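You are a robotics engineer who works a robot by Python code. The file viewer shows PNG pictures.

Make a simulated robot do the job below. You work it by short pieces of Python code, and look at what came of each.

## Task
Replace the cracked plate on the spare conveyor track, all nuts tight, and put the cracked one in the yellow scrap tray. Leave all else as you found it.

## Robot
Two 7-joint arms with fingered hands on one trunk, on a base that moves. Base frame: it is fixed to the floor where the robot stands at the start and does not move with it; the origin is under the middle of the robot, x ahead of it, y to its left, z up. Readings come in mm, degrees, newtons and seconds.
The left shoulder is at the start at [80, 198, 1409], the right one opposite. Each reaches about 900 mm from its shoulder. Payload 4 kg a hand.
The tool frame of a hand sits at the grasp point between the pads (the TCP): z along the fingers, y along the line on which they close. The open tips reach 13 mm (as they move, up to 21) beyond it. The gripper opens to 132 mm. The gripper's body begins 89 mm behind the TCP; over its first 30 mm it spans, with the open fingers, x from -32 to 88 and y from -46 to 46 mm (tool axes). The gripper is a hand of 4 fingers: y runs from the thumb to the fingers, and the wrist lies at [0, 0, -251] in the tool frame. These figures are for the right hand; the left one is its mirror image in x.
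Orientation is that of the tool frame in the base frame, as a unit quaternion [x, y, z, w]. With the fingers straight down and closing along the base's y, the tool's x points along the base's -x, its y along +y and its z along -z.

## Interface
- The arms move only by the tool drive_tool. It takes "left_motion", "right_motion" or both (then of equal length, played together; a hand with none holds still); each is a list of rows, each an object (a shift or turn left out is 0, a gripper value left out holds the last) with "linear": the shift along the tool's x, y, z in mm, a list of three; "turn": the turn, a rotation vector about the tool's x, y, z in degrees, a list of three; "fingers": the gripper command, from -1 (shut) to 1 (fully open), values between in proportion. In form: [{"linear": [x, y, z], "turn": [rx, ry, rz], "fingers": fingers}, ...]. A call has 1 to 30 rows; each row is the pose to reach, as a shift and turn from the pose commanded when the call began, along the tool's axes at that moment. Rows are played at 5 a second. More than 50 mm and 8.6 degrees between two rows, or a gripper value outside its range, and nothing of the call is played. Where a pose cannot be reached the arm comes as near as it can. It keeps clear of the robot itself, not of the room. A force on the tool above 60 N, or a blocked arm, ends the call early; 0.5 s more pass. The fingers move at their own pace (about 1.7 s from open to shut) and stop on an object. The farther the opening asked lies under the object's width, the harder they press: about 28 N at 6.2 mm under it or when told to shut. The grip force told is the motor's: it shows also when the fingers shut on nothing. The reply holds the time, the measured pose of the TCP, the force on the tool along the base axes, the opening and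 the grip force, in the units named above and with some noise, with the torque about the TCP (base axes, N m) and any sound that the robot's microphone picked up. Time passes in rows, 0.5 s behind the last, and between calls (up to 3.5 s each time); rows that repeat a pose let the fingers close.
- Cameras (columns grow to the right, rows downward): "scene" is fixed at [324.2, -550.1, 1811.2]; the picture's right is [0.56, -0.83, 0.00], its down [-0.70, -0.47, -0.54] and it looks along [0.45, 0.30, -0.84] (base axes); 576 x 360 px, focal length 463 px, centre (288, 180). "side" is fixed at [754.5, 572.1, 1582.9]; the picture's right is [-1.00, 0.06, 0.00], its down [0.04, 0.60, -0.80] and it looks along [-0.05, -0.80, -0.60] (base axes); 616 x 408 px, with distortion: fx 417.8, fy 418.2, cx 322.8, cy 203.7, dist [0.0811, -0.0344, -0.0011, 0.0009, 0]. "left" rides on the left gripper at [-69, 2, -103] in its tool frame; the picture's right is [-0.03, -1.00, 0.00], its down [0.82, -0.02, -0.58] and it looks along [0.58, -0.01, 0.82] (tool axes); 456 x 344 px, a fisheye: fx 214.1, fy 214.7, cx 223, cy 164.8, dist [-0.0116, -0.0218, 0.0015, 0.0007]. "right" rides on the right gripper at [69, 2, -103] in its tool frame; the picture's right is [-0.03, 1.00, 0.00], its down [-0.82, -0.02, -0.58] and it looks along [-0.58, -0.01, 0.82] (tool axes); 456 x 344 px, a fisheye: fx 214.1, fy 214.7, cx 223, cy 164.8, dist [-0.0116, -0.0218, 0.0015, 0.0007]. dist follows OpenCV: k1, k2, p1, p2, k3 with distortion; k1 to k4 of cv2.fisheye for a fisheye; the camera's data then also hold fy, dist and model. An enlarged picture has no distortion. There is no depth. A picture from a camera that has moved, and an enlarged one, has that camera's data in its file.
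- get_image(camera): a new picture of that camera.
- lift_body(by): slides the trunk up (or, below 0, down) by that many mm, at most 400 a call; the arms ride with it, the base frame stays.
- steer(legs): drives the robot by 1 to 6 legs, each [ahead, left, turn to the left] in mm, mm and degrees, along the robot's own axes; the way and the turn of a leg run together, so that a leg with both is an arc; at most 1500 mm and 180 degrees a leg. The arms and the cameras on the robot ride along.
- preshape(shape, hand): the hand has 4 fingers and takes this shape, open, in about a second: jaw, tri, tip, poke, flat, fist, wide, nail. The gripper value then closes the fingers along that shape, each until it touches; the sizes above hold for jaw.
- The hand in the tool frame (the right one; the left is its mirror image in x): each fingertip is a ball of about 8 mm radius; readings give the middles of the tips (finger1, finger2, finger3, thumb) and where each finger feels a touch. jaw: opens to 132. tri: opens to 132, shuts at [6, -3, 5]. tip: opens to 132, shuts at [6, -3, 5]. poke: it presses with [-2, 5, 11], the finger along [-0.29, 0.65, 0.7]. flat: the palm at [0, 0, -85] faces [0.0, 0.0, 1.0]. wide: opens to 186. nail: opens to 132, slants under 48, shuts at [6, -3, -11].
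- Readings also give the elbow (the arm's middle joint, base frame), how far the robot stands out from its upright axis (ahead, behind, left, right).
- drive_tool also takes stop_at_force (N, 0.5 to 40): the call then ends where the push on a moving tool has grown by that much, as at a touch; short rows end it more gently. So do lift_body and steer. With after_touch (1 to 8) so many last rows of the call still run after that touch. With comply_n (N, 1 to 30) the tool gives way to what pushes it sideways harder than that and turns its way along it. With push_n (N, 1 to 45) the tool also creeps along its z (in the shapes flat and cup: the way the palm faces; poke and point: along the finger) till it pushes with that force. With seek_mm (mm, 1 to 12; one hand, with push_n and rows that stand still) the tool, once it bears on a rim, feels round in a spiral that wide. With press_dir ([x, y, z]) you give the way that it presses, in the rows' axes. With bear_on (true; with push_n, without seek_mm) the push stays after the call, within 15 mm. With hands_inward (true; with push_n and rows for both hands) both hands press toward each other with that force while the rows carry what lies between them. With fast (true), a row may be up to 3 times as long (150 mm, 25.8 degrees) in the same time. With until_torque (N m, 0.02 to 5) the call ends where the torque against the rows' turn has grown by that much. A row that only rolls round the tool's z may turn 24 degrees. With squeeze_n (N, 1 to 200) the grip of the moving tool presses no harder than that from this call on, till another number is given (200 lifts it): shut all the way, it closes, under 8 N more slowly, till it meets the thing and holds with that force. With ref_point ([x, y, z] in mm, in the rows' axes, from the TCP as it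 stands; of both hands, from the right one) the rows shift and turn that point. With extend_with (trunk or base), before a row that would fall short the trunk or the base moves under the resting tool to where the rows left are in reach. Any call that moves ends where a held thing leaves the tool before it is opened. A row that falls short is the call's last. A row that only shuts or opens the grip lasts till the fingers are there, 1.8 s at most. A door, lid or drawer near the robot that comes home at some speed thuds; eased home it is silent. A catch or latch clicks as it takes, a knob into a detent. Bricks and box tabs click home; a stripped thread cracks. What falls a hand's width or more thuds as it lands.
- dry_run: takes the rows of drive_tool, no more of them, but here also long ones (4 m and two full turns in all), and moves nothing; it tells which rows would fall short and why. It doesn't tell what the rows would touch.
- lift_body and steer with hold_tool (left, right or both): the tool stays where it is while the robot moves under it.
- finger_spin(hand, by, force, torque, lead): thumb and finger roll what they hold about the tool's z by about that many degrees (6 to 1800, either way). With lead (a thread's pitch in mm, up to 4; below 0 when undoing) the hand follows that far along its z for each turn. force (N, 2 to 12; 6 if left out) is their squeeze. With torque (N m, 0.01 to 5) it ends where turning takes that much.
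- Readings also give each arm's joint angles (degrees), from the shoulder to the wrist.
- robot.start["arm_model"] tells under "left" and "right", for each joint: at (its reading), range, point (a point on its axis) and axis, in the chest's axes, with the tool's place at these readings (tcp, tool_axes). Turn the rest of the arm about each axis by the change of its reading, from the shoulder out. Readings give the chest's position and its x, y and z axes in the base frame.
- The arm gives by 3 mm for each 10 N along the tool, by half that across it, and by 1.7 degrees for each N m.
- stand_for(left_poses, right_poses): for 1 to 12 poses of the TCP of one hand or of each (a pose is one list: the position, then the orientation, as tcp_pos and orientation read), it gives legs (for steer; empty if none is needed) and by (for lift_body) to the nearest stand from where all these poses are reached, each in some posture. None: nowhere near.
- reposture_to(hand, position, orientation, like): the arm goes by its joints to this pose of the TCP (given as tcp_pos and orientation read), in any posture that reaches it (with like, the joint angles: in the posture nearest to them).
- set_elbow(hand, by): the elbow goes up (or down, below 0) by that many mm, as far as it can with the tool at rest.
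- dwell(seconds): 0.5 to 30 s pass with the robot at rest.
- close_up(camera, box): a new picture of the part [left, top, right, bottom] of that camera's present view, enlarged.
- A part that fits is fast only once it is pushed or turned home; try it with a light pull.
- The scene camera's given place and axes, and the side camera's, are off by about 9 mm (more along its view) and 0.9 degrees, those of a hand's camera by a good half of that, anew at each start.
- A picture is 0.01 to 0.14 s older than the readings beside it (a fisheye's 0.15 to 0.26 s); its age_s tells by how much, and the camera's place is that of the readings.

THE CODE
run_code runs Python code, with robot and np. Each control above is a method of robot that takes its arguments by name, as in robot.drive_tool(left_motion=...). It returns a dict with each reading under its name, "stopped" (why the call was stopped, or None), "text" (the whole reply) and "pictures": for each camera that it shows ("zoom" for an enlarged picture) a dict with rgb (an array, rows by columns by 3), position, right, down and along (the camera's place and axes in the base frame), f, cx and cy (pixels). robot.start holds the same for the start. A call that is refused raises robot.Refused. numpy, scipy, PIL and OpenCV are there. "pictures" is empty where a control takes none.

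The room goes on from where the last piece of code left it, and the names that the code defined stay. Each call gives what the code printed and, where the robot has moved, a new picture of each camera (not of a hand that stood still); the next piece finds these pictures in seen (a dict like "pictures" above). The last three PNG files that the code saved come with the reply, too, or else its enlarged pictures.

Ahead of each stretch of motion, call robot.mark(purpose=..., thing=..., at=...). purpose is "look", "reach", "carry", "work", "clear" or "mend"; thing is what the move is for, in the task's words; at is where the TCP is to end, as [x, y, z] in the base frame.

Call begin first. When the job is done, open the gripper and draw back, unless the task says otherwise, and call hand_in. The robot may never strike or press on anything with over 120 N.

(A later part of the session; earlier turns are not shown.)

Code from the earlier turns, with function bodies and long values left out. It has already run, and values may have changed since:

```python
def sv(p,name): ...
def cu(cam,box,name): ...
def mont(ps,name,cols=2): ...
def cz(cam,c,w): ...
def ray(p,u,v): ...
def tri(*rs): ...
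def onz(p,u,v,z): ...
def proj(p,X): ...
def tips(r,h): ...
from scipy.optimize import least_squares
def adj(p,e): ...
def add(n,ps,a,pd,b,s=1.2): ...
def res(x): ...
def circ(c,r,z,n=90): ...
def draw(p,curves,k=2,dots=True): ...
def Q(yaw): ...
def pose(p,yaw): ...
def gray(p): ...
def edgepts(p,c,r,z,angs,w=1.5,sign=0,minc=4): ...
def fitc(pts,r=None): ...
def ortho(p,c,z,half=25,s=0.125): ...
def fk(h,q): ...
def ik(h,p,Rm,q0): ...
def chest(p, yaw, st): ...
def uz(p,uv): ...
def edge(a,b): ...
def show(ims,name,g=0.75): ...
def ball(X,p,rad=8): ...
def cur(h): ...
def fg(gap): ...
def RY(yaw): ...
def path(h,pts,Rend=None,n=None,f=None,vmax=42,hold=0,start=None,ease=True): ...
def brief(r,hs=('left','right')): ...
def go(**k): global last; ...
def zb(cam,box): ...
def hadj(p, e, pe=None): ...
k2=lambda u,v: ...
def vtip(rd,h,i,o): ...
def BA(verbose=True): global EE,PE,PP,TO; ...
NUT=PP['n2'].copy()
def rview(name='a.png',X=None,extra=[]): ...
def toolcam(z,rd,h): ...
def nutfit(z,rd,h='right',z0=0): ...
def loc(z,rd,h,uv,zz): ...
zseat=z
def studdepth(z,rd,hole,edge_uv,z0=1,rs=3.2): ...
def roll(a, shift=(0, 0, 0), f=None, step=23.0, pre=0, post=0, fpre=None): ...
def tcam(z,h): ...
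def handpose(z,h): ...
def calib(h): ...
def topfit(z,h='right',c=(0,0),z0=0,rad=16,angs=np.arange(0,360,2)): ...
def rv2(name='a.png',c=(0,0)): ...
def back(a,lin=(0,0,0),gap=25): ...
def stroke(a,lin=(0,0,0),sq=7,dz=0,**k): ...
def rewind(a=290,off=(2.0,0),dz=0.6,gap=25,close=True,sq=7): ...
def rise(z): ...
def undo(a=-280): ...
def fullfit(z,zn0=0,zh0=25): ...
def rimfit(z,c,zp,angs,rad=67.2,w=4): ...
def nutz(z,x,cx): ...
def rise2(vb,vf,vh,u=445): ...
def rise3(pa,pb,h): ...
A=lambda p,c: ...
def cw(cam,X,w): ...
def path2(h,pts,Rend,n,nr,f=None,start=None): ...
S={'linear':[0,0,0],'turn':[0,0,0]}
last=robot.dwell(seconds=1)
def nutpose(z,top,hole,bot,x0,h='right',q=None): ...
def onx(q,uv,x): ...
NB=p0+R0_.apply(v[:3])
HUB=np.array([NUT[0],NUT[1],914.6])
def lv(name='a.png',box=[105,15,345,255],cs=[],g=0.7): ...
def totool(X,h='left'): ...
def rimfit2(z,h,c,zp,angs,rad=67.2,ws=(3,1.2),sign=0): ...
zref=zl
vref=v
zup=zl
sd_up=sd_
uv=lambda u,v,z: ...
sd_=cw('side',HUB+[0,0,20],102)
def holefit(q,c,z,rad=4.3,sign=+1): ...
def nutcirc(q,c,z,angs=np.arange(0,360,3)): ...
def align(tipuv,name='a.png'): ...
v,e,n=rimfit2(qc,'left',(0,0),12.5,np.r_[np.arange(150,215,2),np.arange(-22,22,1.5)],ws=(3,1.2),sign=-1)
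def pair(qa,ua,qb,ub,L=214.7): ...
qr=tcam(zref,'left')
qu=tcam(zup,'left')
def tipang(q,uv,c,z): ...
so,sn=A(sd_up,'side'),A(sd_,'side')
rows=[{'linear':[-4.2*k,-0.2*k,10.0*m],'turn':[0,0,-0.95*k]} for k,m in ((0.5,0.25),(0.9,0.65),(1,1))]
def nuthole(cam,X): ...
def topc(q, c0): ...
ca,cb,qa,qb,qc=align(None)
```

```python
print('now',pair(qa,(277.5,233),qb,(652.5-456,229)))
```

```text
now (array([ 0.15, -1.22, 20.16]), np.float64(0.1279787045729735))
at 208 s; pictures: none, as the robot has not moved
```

```python
z_before=last['left_tcp_pos'][2]
zs_=[1.2,3,5,7.5,11,15,20,24,27,29.5,32,34.5,37,39,41,43]
rows=[{'linear':[0.3,-0.9,float(v)],'turn':[0,0,0]} for v in zs_]
go(left_motion=rows,stop_at_force=6,comply_n=2); brief(last,['left']); print('went',z_before-last['left_tcp_pos'][2])
zl=lv(box=[110,25,340,255])
rz=cw('right',HUB+[0,0,-10],70); sd_=cw('side',HUB+[0,0,-10],102); show([draw(rz,[],1),draw(sd_,[],1)],'b.png')
```

```text
t 212.1 stopped stopped in row 16 (left hand): the force on the tool changed by as much as was asked; the commanded pose now lies on the row's line, as far along as the tool got
left [657.2, -268.1, 914.5] rpy [ -0.04  -0.36 -22.6 ] F [0.0, 0.1, 0.6] T [0.05, 0.07, -0.03] gap 21.3 grip 16.3 
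   tips [[-17.1, 13.8, 2.7], [17.9, 16.1, 4.0], [17.7, -15.7, 3.6], [-19.1, -14.4, 3.7]] q [-29.7, 12.3, 32.2, 57.7, 134.4, 127.5, -79.9]
['left_touch: [[-14.2, 12.3, 4.0], [14.0, 12.8, 3.4], [14.0, -13.2, 4.0], [-15.2, -11.1, 3.0]]', "left joints allow a turn about the tool's z of: [100.0, -250.0]", 'stops so far: 1', "stopped in row 16 (left hand): the force on the tool changed by as much as was asked; the commanded pose now lies on the row's line, as far along as the tool got"]
went 37.700000000000045
at 212 s; pictures: scene, left, side, a.png, b.png
```

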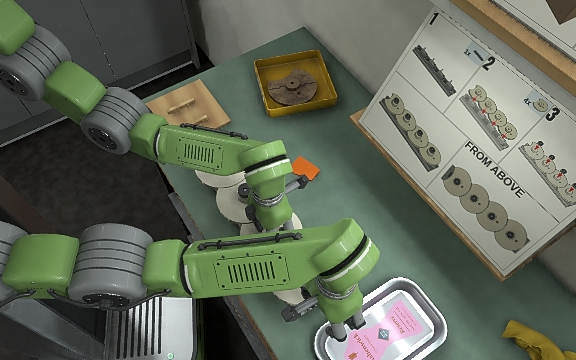

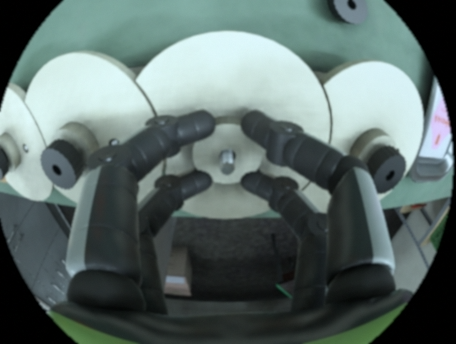

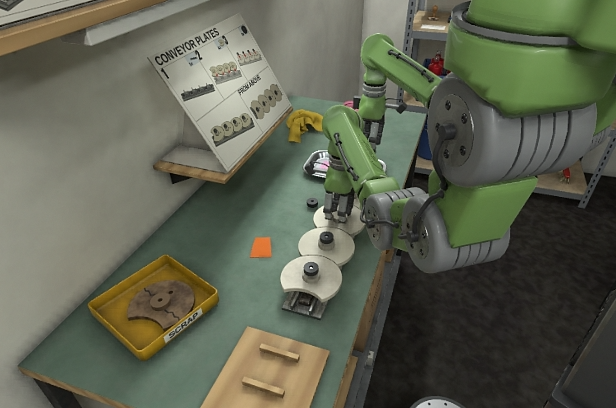

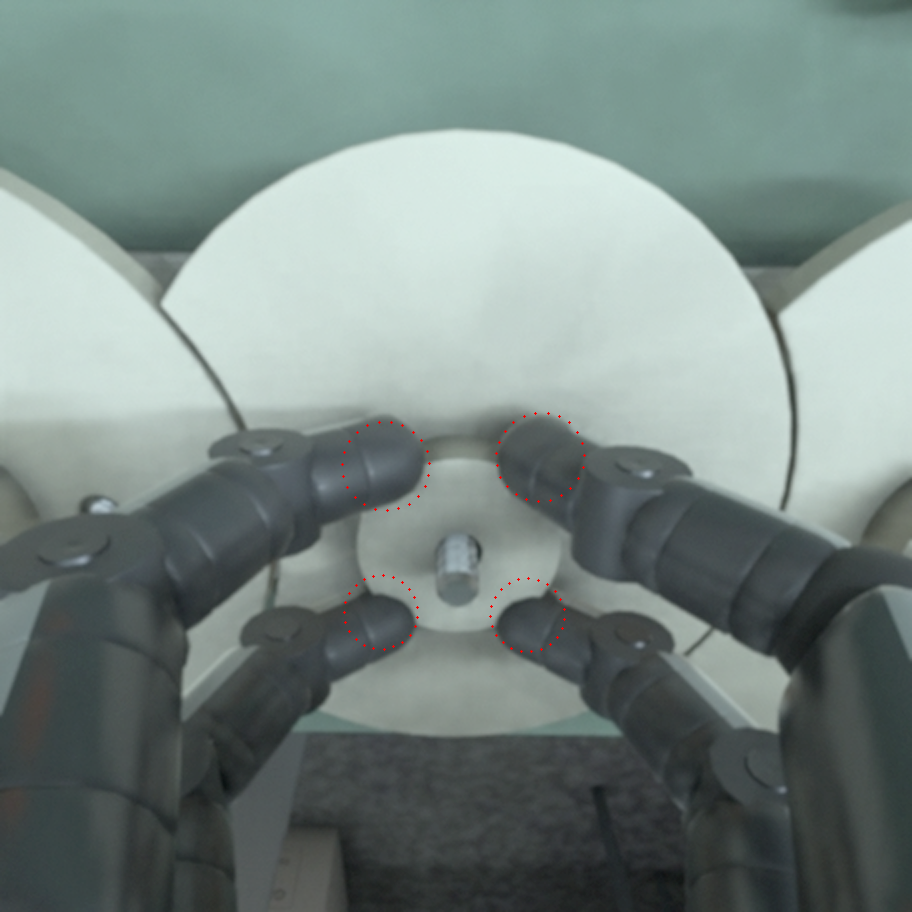

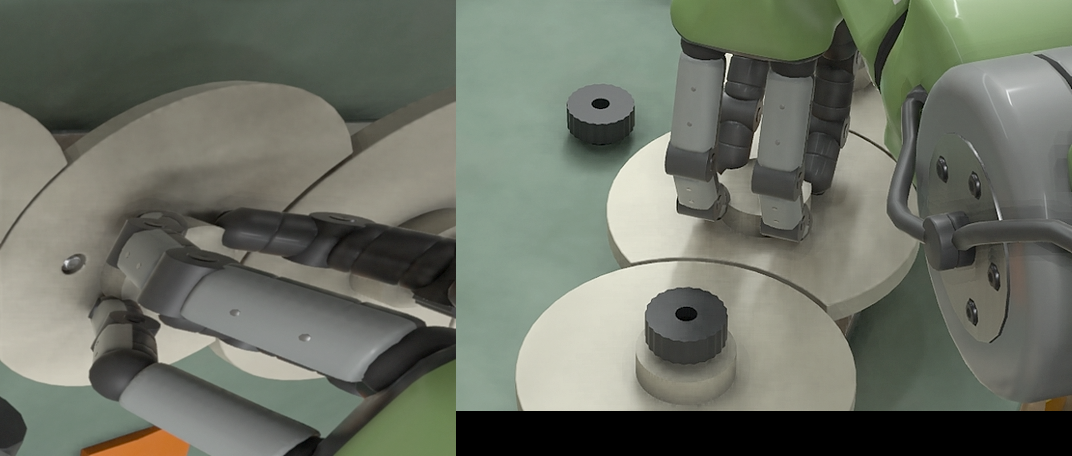

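```python
robot.mark(purpose='clear',thing='new plate on the track',at=[737.0,-62.0,1000.0])
go(left_motion=[dict(S,fingers=fg(46)),{'linear':[0,0,-3],'turn':[0,0,0],'fingers':fg(46)}]); brief(last,['left'])
zl=lv(box=[110,25,340,255])
p0,_=cur('left')
rl=path('left',[p0+[0,0,30],p0+[8,20,66],[700,-155,1000],[737,-62,1002]],RY(-22.4),n=11,f=fg(46))
rr=path('right',[[640,-425,995],[NB[0]-8,NB[1]-3,965],[NB[0],NB[1],935],[NB[0],NB[1],905]],RY(-22.4),n=12,f=(fg(40),fg(32)))
nn=17
rl=rl+[dict(rl[-1]) for _ in range(nn-len(rl))]; rr=[dict(S,fingers=fg(40)) for _ in range(nn-len(rr))]+rr
print(robot.dry_run(left_motion=rl,right_motion=rr)['text'])
print(robot.dry_run(right_motion=rr+[dict(rr[-1],linear=list(map(float,np.array(rr[-1]['linear'])+[0,0,37])))])['text'])
```

```text
t 213.8 stopped None
left [658.0, -268.9, 916.0] rpy [  0.18  -0.32 -22.37] F [0.2, -0.4, -0.1] T [0.0, -0.02, 0.02] gap 45.7 grip 0.2 
   tips [[-17.4, 30.2, 4.4], [18.2, 31.7, 4.8], [17.3, -31.8, 5.1], [-18.5, -31.3, 5.4]] q [-29.8, 12.3, 32.5, 57.7, 134.0, 128.0, -80.1]
["left joints allow a turn about the tool's z of: [100.0, -250.0]", 'stops so far: 1']
every row is in reach
left fingertips at the last pose, as now bent (base frame): [[765.0, -38.0, 997.0], [732.0, -25.0, 997.0], [708.0, -82.0, 997.0], [743.0, -96.0, 997.0]]
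right fingertips at the last pose, as now bent (base frame): [[713.0, -359.0, 900.0], [746.0, -373.0, 901.0], [725.0, -425.0, 901.0], [691.0, -411.0, 901.0]]
right hand would fall short: row 14, 15, 16, 17, 18 (row 14: the arm would meet the other arm; short by 25.0 mm and 0.0 degrees; the last pose is in reach with the trunk moved by -100.0 mm; with extend_with the robot looks for a place from which the rows are in reach)
right fingertips at the last pose, as now bent (base frame): [[713.0, -360.0, 863.0], [746.0, -373.0, 864.0], [725.0, -425.0, 864.0], [691.0, -411.0, 864.0]]
at 214 s; pictures: scene, left, side, a.png
```

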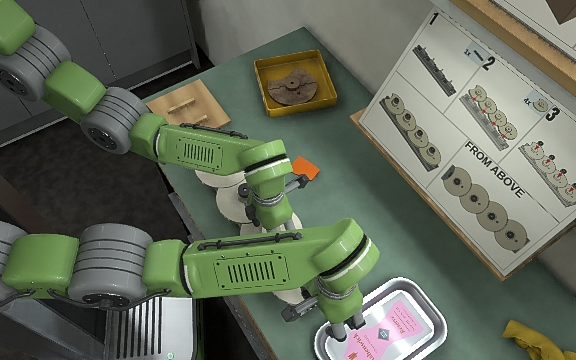

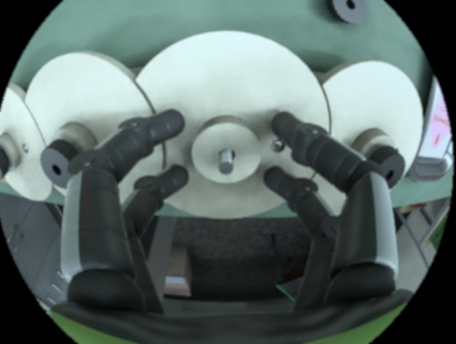

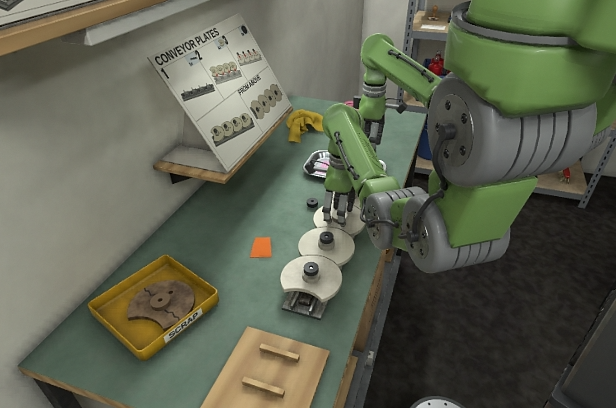

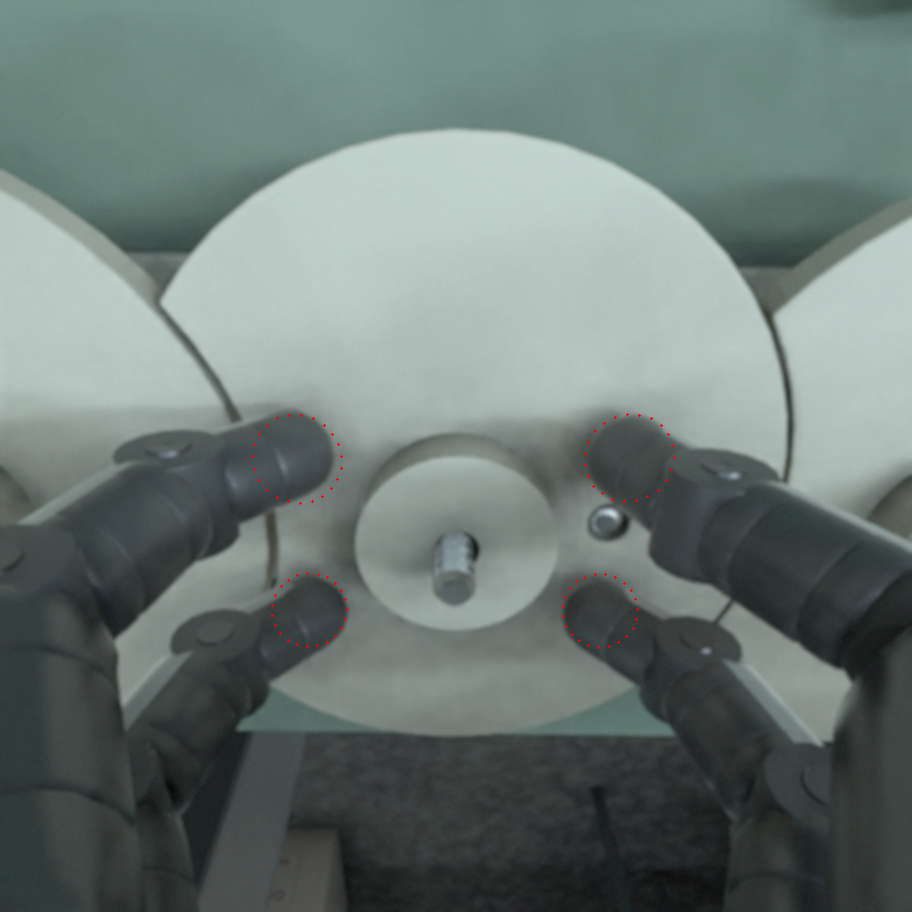

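```python
robot.mark(purpose='reach',thing='nut on the bench',at=[float(NB[0]),float(NB[1]),869.0])
go(left_motion=rl,right_motion=rr); brief(last)
c=totool(NB,'right'); print(c)
z=zb('right',[145,60,305,220]); q=tcam(z,'right')
show([draw(q,[circ(c,15.8,c[2],40),circ(c,4.3,c[2],16)]+[ball(np.array(t),q) for t in last['right_fingertips']],2)],'a.png',0.55)
s1=cw('scene',HUB+[0,0,-10],96); lz=cw('left',HUB,70); show([draw(s1,[],1),draw(lz,[],1)],'b.png')
```

```text
t 217.6 stopped None
left [736.4, -59.4, 1001.6] rpy [ -0.34  -0.07 -22.48] F [-0.7, -0.1, 0.2] T [0.01, -0.01, 0.01] gap 45.6 grip 0.1 
   tips [[-17.4, 30.2, 4.4], [18.2, 31.7, 4.8], [17.3, -31.8, 5.1], [-18.5, -31.3, 5.4]] q [-7.6, -39.8, 79.6, 73.6, 119.2, 149.0, -117.5]
right [719.7, -392.2, 906.2] rpy [ -0.16   0.2  -22.15] F [0.0, 0.3, 0.2] T [-0.01, 0.0, 0.01] gap 32.8 grip 0.1 
   tips [[17.9, 23.5, 5.2], [-17.9, 23.7, 4.8], [-17.2, -24.0, 5.0], [18.8, -25.3, 4.9]] q [-12.0, 37.5, 27.4, 18.7, 31.0, -100.8, -73.0]
["left joints allow a turn about the tool's z of: [60.0, -300.0]", "right joints allow a turn about the tool's z of: [240.0, -100.0]", 'stops so far: 1']
[ 1.59 -1.25 36.02]
at 218 s; pictures: scene, right, left, side, a.png, b.png
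```

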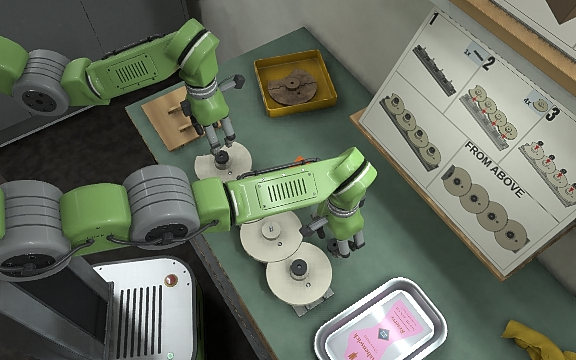

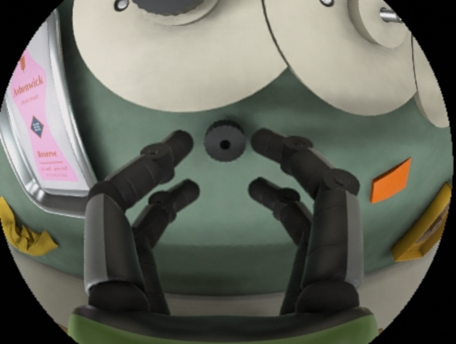

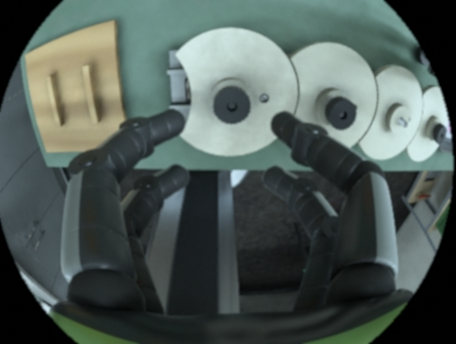

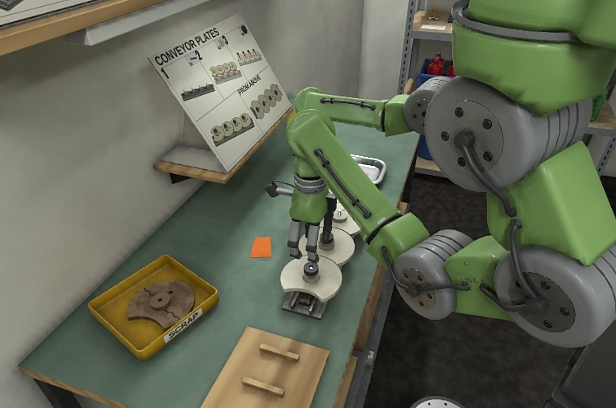

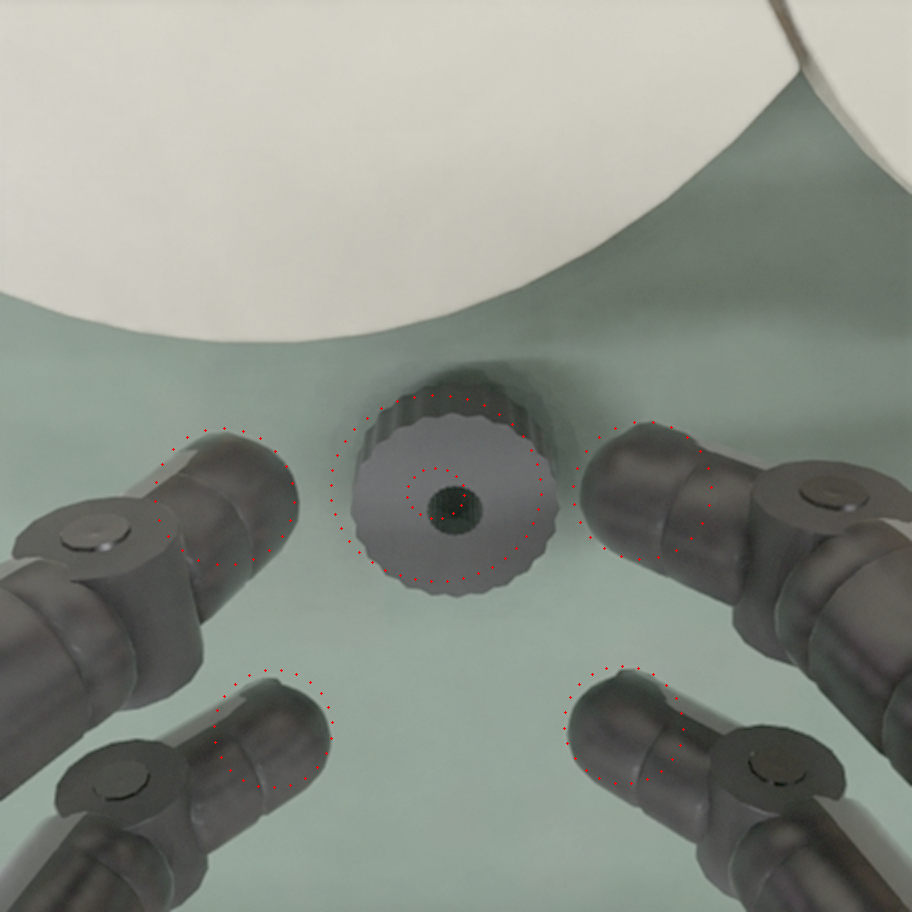

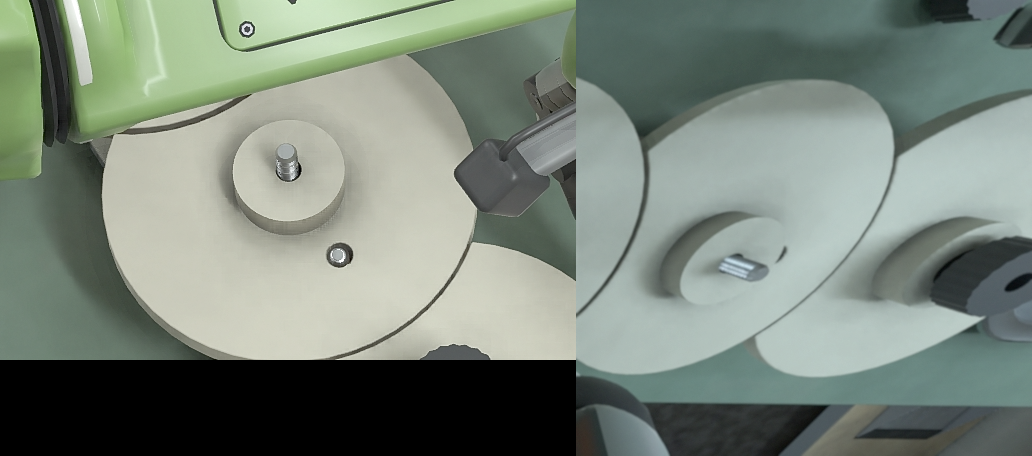

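```python
def nutlevel(z,c,z0,h='right',angs=np.arange(0,360,2),R0n=15.75):
    q=tcam(z,h); c=np.array(c,float)
    for w in (2.0,1.0):
        pts=edgepts(q,c,R0n,z0,angs,w,0,2); x,e,n=fitc(pts)
        o=q['position']; k=R0n/x[2]; X=o+(np.r_[x[:2],z0]-o)*k; c=X[:2]; z0=X[2]
    return X,e,n
c0=onz(q,*k2(455,510),37); print(c0); X,e,n=nutlevel(z,c0[:2],37); print(X,e,n)
print('seat',nutlevel(zseat,(-2,-0.5),0))
```

```text
[-1.92  1.59 37.  ]
[-1.5   1.48 36.23] 0.15231660211583176 179
seat (array([-2.54, -0.51,  0.59]), np.float64(0.16667183457170598), 176)
at 218 s; pictures: none, as the robot has not moved
```

```python
p0,R0_=cur('right')
rr=path('right',[p0+R0_.apply([-1.5,1.5,37.0])],None,n=5,f=fg(32))
go(right_motion=rr); brief(last,['right'])
z,x=rv2(); X,e,n=nutlevel(z,x[:2],0); print(X,e,n)
```

```text
t 219.0 stopped None
right [722.1, -392.9, 867.3] rpy [ -0.16   0.2  -22.15] F [0.3, 0.2, 1.1] T [0.03, 0.0, -0.04] gap 32.8 grip 0.1 
   tips [[17.9, 23.5, 5.2], [-17.9, 23.7, 4.8], [-17.2, -24.0, 5.0], [18.8, -25.3, 4.9]] q [-12.0, 44.9, 15.0, 17.4, 27.3, -92.3, -76.6]
["right joints allow a turn about the tool's z of: [250.0, -90.0]", 'stops so far: 1']
nut in tool [-0.62  1.21 16.02] 0.18 176
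[ 0.71  1.22 -1.76] 0.1640355155245814 177
at 219 s; pictures: scene, right, side, a.png
```

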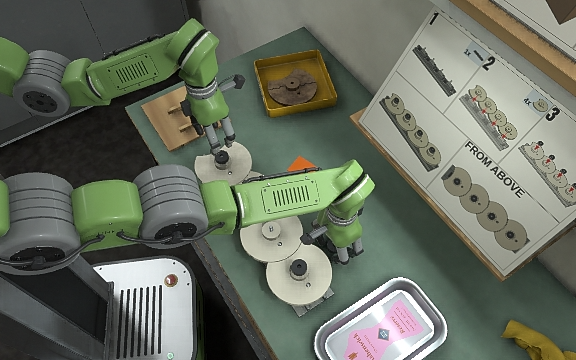

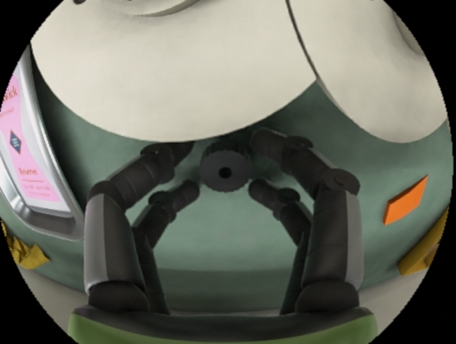

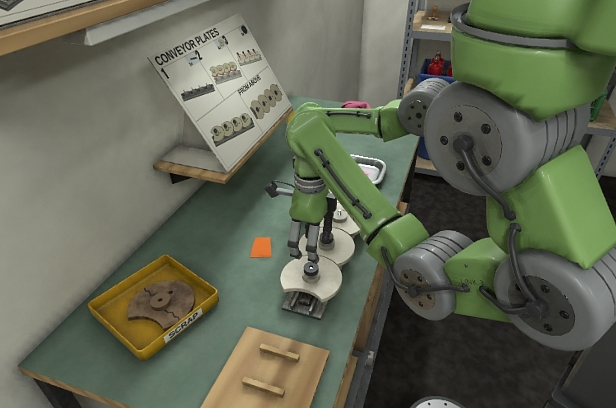

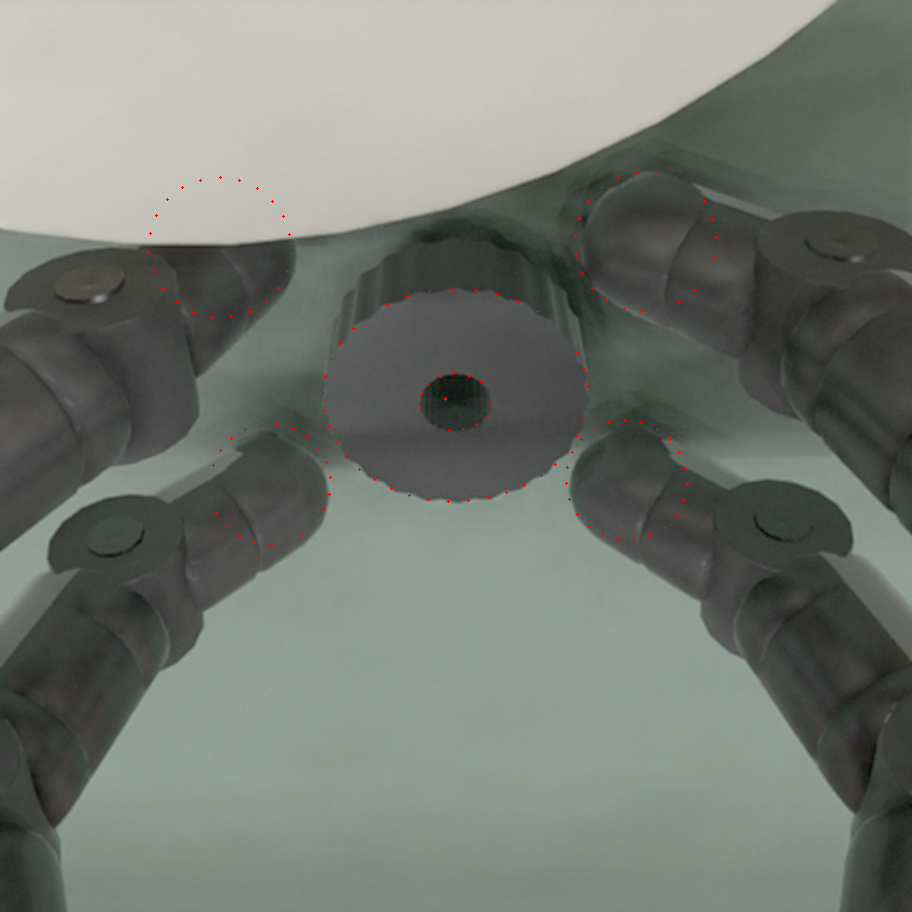

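```python
lin=[0.5,1.0,-0.5]
rows=[{'linear':lin,'turn':[0,0,0],'fingers':fg(22)}]+[{'linear':lin,'turn':[0,0,0],'fingers':fg(9)} for _ in range(5)]
go(right_motion=rows,squeeze_n=3); brief(last,['right'])
z,x=rv2(); X,e,n=nutlevel(z,x[:2],0); print(X,e,n)
```

```text
t 221.0 stopped None
right [721.8, -390.9, 867.2] rpy [ -0.13   0.09 -22.15] F [0.3, -0.4, 0.9] T [0.0, 0.0, 0.0] gap 10.6 grip 3.2 
   tips [[18.3, 11.3, 3.8], [-17.7, 12.1, 4.4], [-18.6, -12.1, 3.6], [19.5, -10.3, 4.3]] q [-12.2, 44.3, 15.6, 17.5, 27.4, -92.4, -76.4]
['left_mean force: [0.02, 0.1, -0.36]', 'right_mean force: [-0.3, -0.02, -0.21]', 'right_touch: [[12.3, 6.9, 3.9], [-13.9, 8.3, 3.6], [-12.9, -8.2, 3.7], [14.0, -6.6, 5.1]]', "right joints allow a turn about the tool's z of: [250.0, -90.0]", 'stops so far: 1']
nut in tool [-1.58  0.13 16.15] 0.21 169
[ 0.43  0.18 -2.63] 0.20635575256004834 169
at 221 s; pictures: scene, right, side, a.png
```

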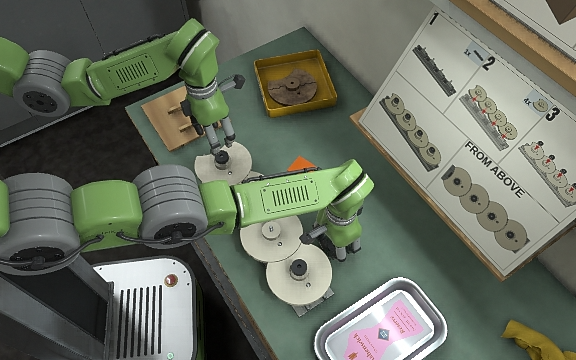

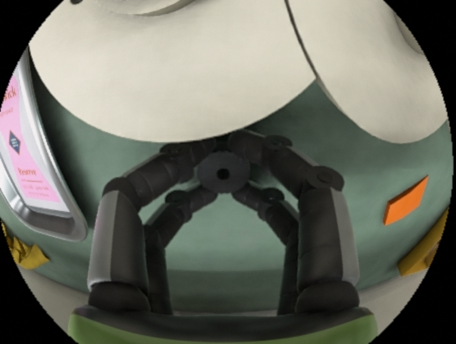

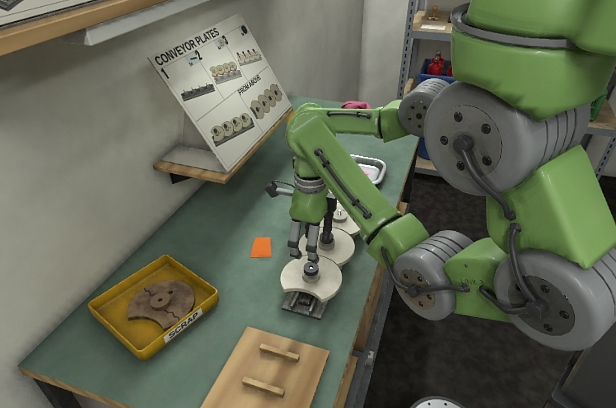

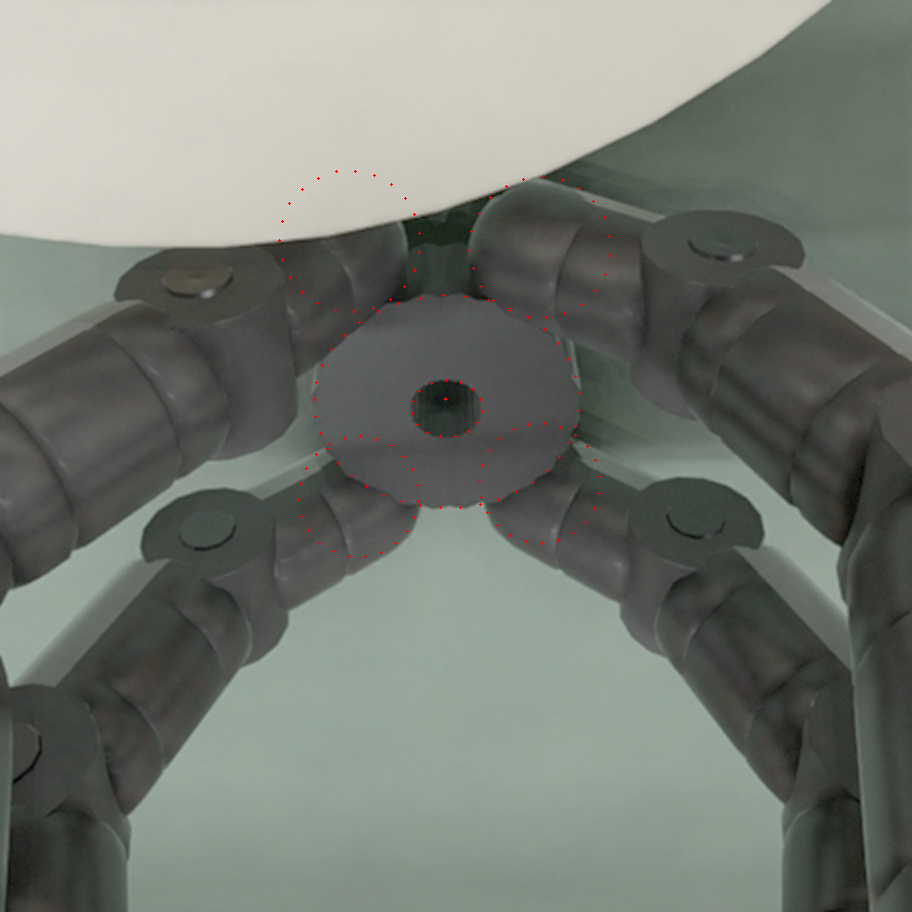

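```python
p0,R0_=cur('right')
robot.mark(purpose='carry',thing='nut onto the new plate\'s stud',at=[float(NUT[0]),float(NUT[1]),936.0])
n=19
rr=path('right',[p0+[1,0,28],p0+[-2,3,62],[700,-350,962],[664,-283,964],[NUT[0]+0.5,NUT[1],954]],None,n=n)
rv=(R0_.inv()*RY(48)).as_rotvec(degrees=True); w=np.r_[np.zeros(7),0.5,np.ones(9),0.5,0]; s_=np.cumsum(w)/w.sum()
for q_,k in zip(rr,s_): q_['turn']=[float(v) for v in rv*k]
print([round(q_['linear'][2]) for q_ in rr])
go(right_motion=rr); brief(last,['right'])
z,x=rv2(); X,e,n=nutlevel(z,x[:2],0); print(X,e,n)
zw=zb('right',[115,35,335,255]); qw=tcam(zw,'right')
cs=[circ(totool(PP[k],'right'),4.5,totool(PP[k],'right')[2],16) for k in('p1','p2','n1')]+[circ(totool(HUB,'right'),19.8,totool(HUB,'right')[2],40)]
show([draw(qw,cs,2)],'b.png',0.7)
lz=cw('left',HUB+[0,0,20],58); sd_=cw('side',HUB+[0,0,20],60); show([draw(lz,[],1),draw(sd_,[],1)],'c.png',0.6)
```

```text
[-2, -6, -14, -24, -37, -51, -65, -77, -87, -94, -100, -103, -103, -102, -98, -94, -90, -88, -87]
t 225.1 stopped None
right [656.5, -266.7, 956.6] rpy [ 0.   0.  47.8] F [0.5, -1.0, -0.4] T [0.01, 0.02, -0.01] gap 10.2 grip 2.7 
   tips [[17.5, 10.0, 4.4], [-18.0, 11.9, 5.0], [-17.9, -10.9, 3.8], [18.1, -11.3, 4.1]] q [-20.0, -6.7, 65.3, 44.8, 46.9, -129.8, -119.1]
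['right_touch: [[13.4, 7.2, 4.0], [-14.0, 8.4, 5.2], [-12.1, -7.9, 3.9], [13.8, -6.5, 4.0]]', "right joints allow a turn about the tool's z of: [300.0, -60.0]", 'stops so far: 1']
nut in tool [-1.66  0.18 16.05] 0.24 158
[-0.13  0.22 -2.  ] 0.23373505926446025 162
at 225 s; pictures: scene, right, side, a.png, b.png, c.png
```

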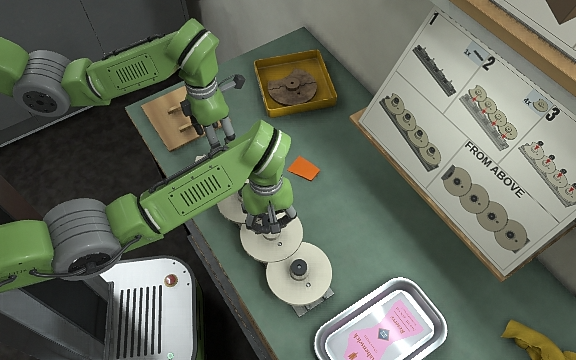

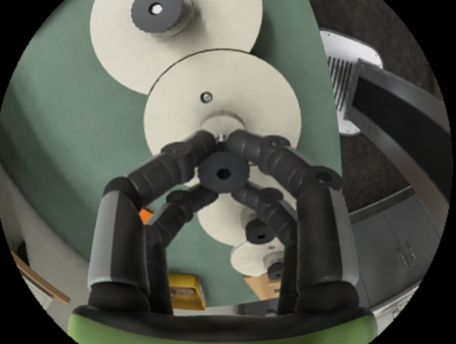

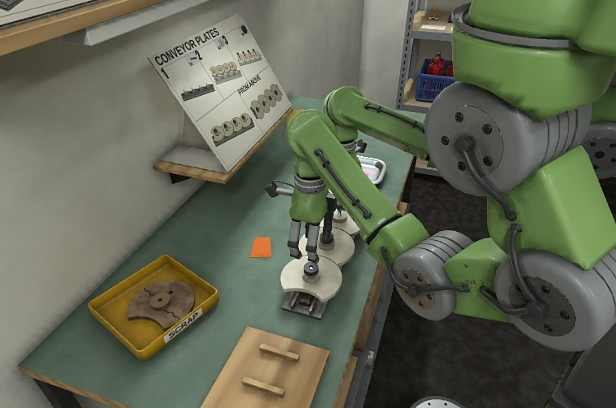

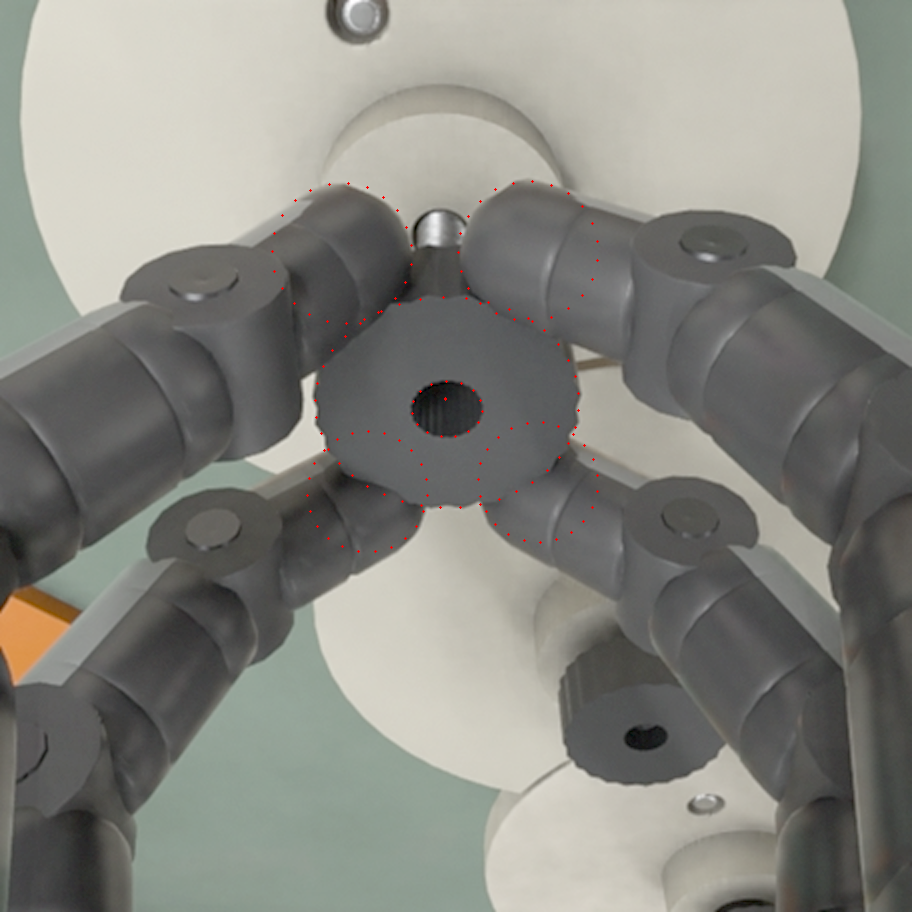

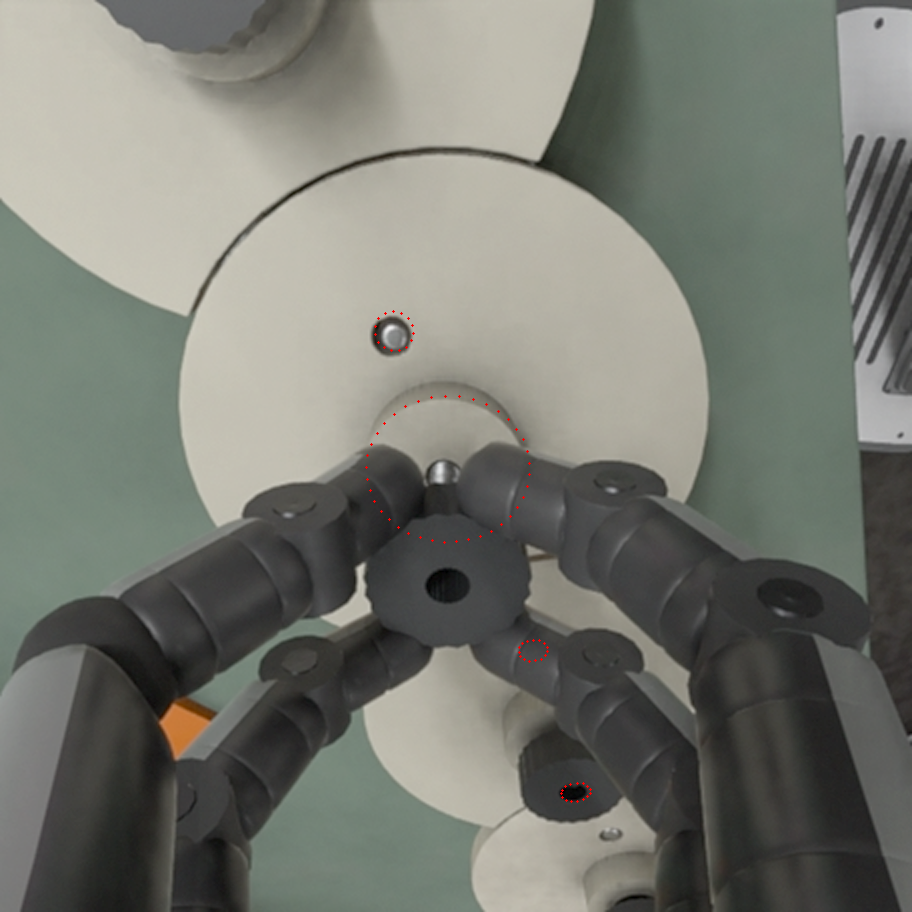

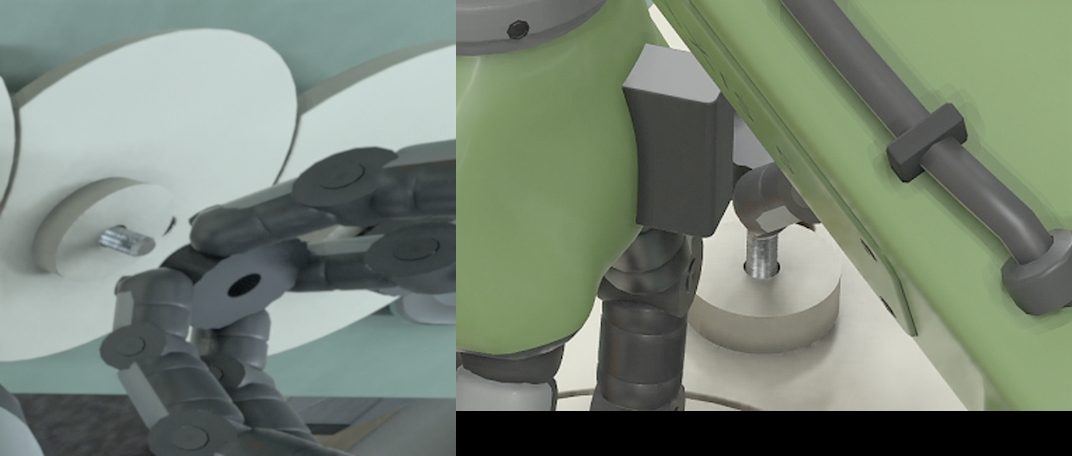

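```python
c=totool(HUB,'right'); print(c)
v,e,n=rimfit2(zw,'right',c[:2],c[2]+12,np.r_[np.arange(-125,125,2)],ws=(3,1.2),sign=-1); print(v,e,n)
print('hub',fitc(edgepts(qw,v[:2],19.8,v[2]-12,np.arange(-65,66,3),1.2,-1,1),19.85))
q=tcam(z,'right'); print('stud foot',onz(q,*k2(439,233),v[2]-12))
z3=cw('right',PP['n3'],60); q3=tcam(z3,'right'); c3=totool(PP['n3'],'right'); h3=holefit(q3,c3[:2],c3[2]); print(h3)
print('pair',pair(q,k2(645.5,736),q3,proj(q3,h3[0])[0]))
show([draw(q3,[circ(h3[0],4.3,c3[2],16)],1)],'a.png')
```

```text
[ 0.6   0.47 42.  ]
[-0.54 -0.54 55.39] 0.04833468975168387 107
hub (array([-0.69, -0.69, 10.78]), np.float64(0.03590777439726622), 43)
stud foot [-0.46 -0.74 43.39]
(array([ 99.01, -36.29,  24.05]), np.float64(4.294366775801214), np.float64(0.046300096877448293))
pair (array([-1.62, -0.25, 25.8 ]), np.float64(70.09041905263751))
at 225 s; pictures: a.png
```

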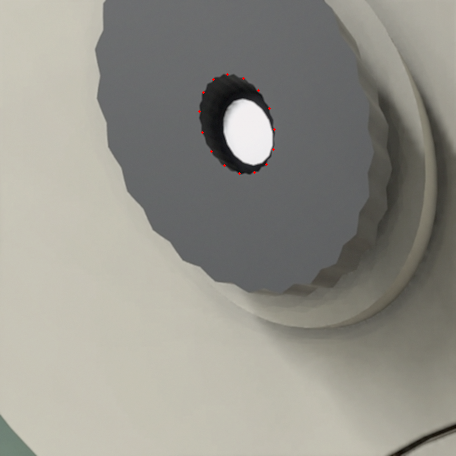

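```python
z_before=last['right_tcp_pos'][2]
zs_=[3,7,10,12,13.5,15,16.5,18,19.5,21,22,23,24]
go(right_motion=[{'linear':[-0.7,-0.8,float(v)],'turn':[0,0,0]} for v in zs_],stop_at_force=2.2); brief(last,['right']); print('went',z_before-last['right_tcp_pos'][2])
z,x=rv2(); X,e,n=nutlevel(z,x[:2],0); print(X,e,n)
def state(sh=False):
    z=zb('right',[145,100,305,260]); x,e,n=topfit(z); X,e,n=nutlevel(z,x[:2],0)
    zw=zb('right',[115,35,335,255]); c=totool(HUB,'right')
    v,e2,n2=rimfit2(zw,'right',(0,0),c[2]+12,np.r_[np.arange(-75,75,2),np.arange(168,192,1.5)],ws=(3,1.2),sign=-1)
    print('nut',X,round(e,2),'plate',v,round(e2,2),n2,'rise',round(v[2]-X[2]-30.1,2)); return X,v
X,v=state()
```

```text
t 227.8 stopped stopped in row 11 (right hand): the force on the tool changed by as much as was asked; the commanded pose now lies on the row's line, as far along as the tool got
right [656.1, -266.0, 937.1] rpy [ 0.05  0.1  47.8 ] F [0.0, -1.7, -2.3] T [-0.05, -0.01, 0.03] gap 8.4 grip 1.7 
   tips [[17.6, 10.6, 5.0], [-17.4, 11.8, 4.5], [-17.4, -11.8, 5.5], [18.9, -11.7, 4.7]] q [-20.1, -5.9, 61.9, 45.2, 44.6, -126.2, -121.4]
['right_touch: [[13.0, 7.3, 4.1], [-13.0, 6.7, 3.5], [-12.6, -8.7, 5.7], [13.9, -7.5, 5.5]]', "right joints allow a turn about the tool's z of: [300.0, -60.0]", 'stops so far: 1', "stopped in row 11 (right hand): the force on the tool changed by as much as was asked; the commanded pose now lies on the row's line, as far along as the tool got"]
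went 19.5
nut in tool [-0.38 -1.22 16.03] 0.2 160
[ 0.83 -1.11 -1.64] 0.21206702751776696 155
nut [ 0.75 -1.1  -1.53] 0.22 plate [ 0.89 -1.49 34.25] 0.04 75 rise 5.68
at 228 s; pictures: scene, right, side, a.png
```

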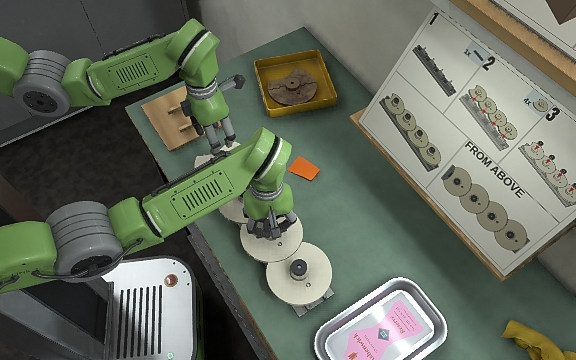

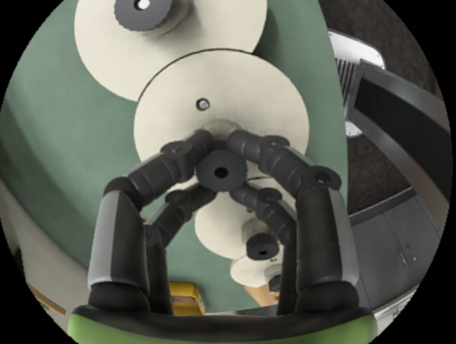

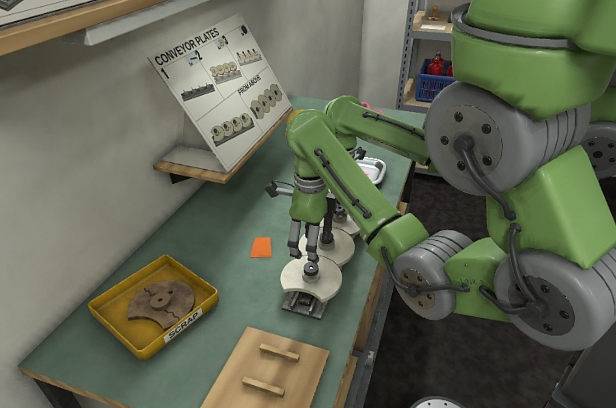

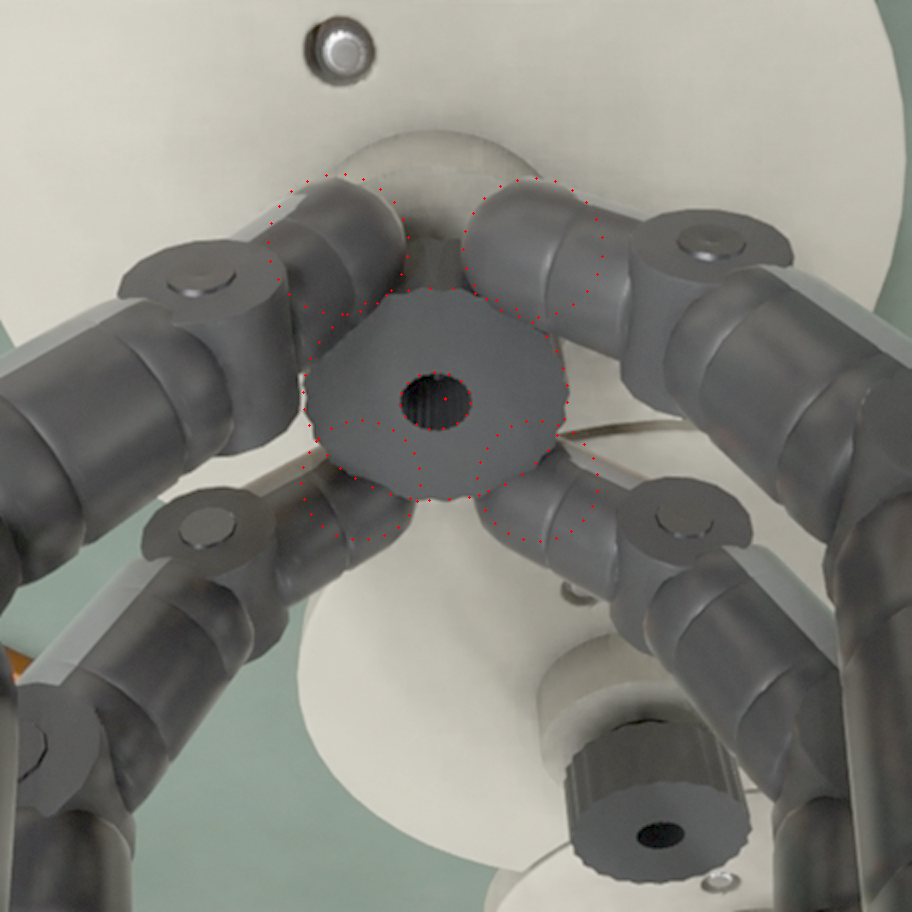

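```python
robot.mark(purpose='work',thing='nut on the new plate',at=[float(NUT[0]),float(NUT[1]),931.0])
def screw(a,sq=6,gap=4,tq=0.2,push=1.5,step=23.):
    rows=[dict(S,fingers=fg(gap))]+roll(a,f=fg(gap),step=step)
    k=dict(push_n=push) if push else {}
    return go(right_motion=rows,squeeze_n=sq,comply_n=2,until_torque=tq,**k)
screw(255); brief(last,['right'])
z,x=rv2(); X,v=state()
```

```text
t 231.9 stopped None
right [657.5, -266.7, 933.6] rpy [ -0.11  -0.03 153.04] F [-0.9, -0.8, -0.2] T [-0.03, 0.02, 0.07] gap 9.3 grip 5.9 
   tips [[17.5, 8.7, 3.2], [-17.4, 11.8, 4.5], [-17.5, -8.7, 3.9], [19.8, -9.6, 3.8]] q [-20.0, -8.4, 89.4, 5.7, 33.1, -104.9, 121.8]
['right_touch: [[13.8, 6.3, 3.7], [-14.3, 7.0, 3.6], [-13.1, -7.5, 4.6], [15.4, -6.1, 3.9]]', "right joints allow a turn about the tool's z of: [50.0, -310.0]", 'stops so far: 1']
nut in tool [-1.35  0.15 16.14] 0.23 162
nut [ 0.47  0.19 -2.44] 0.24 plate [ 0.44  0.9  31.87] 0.06 81 rise 4.21
at 232 s; pictures: scene, right, side, a.png
```

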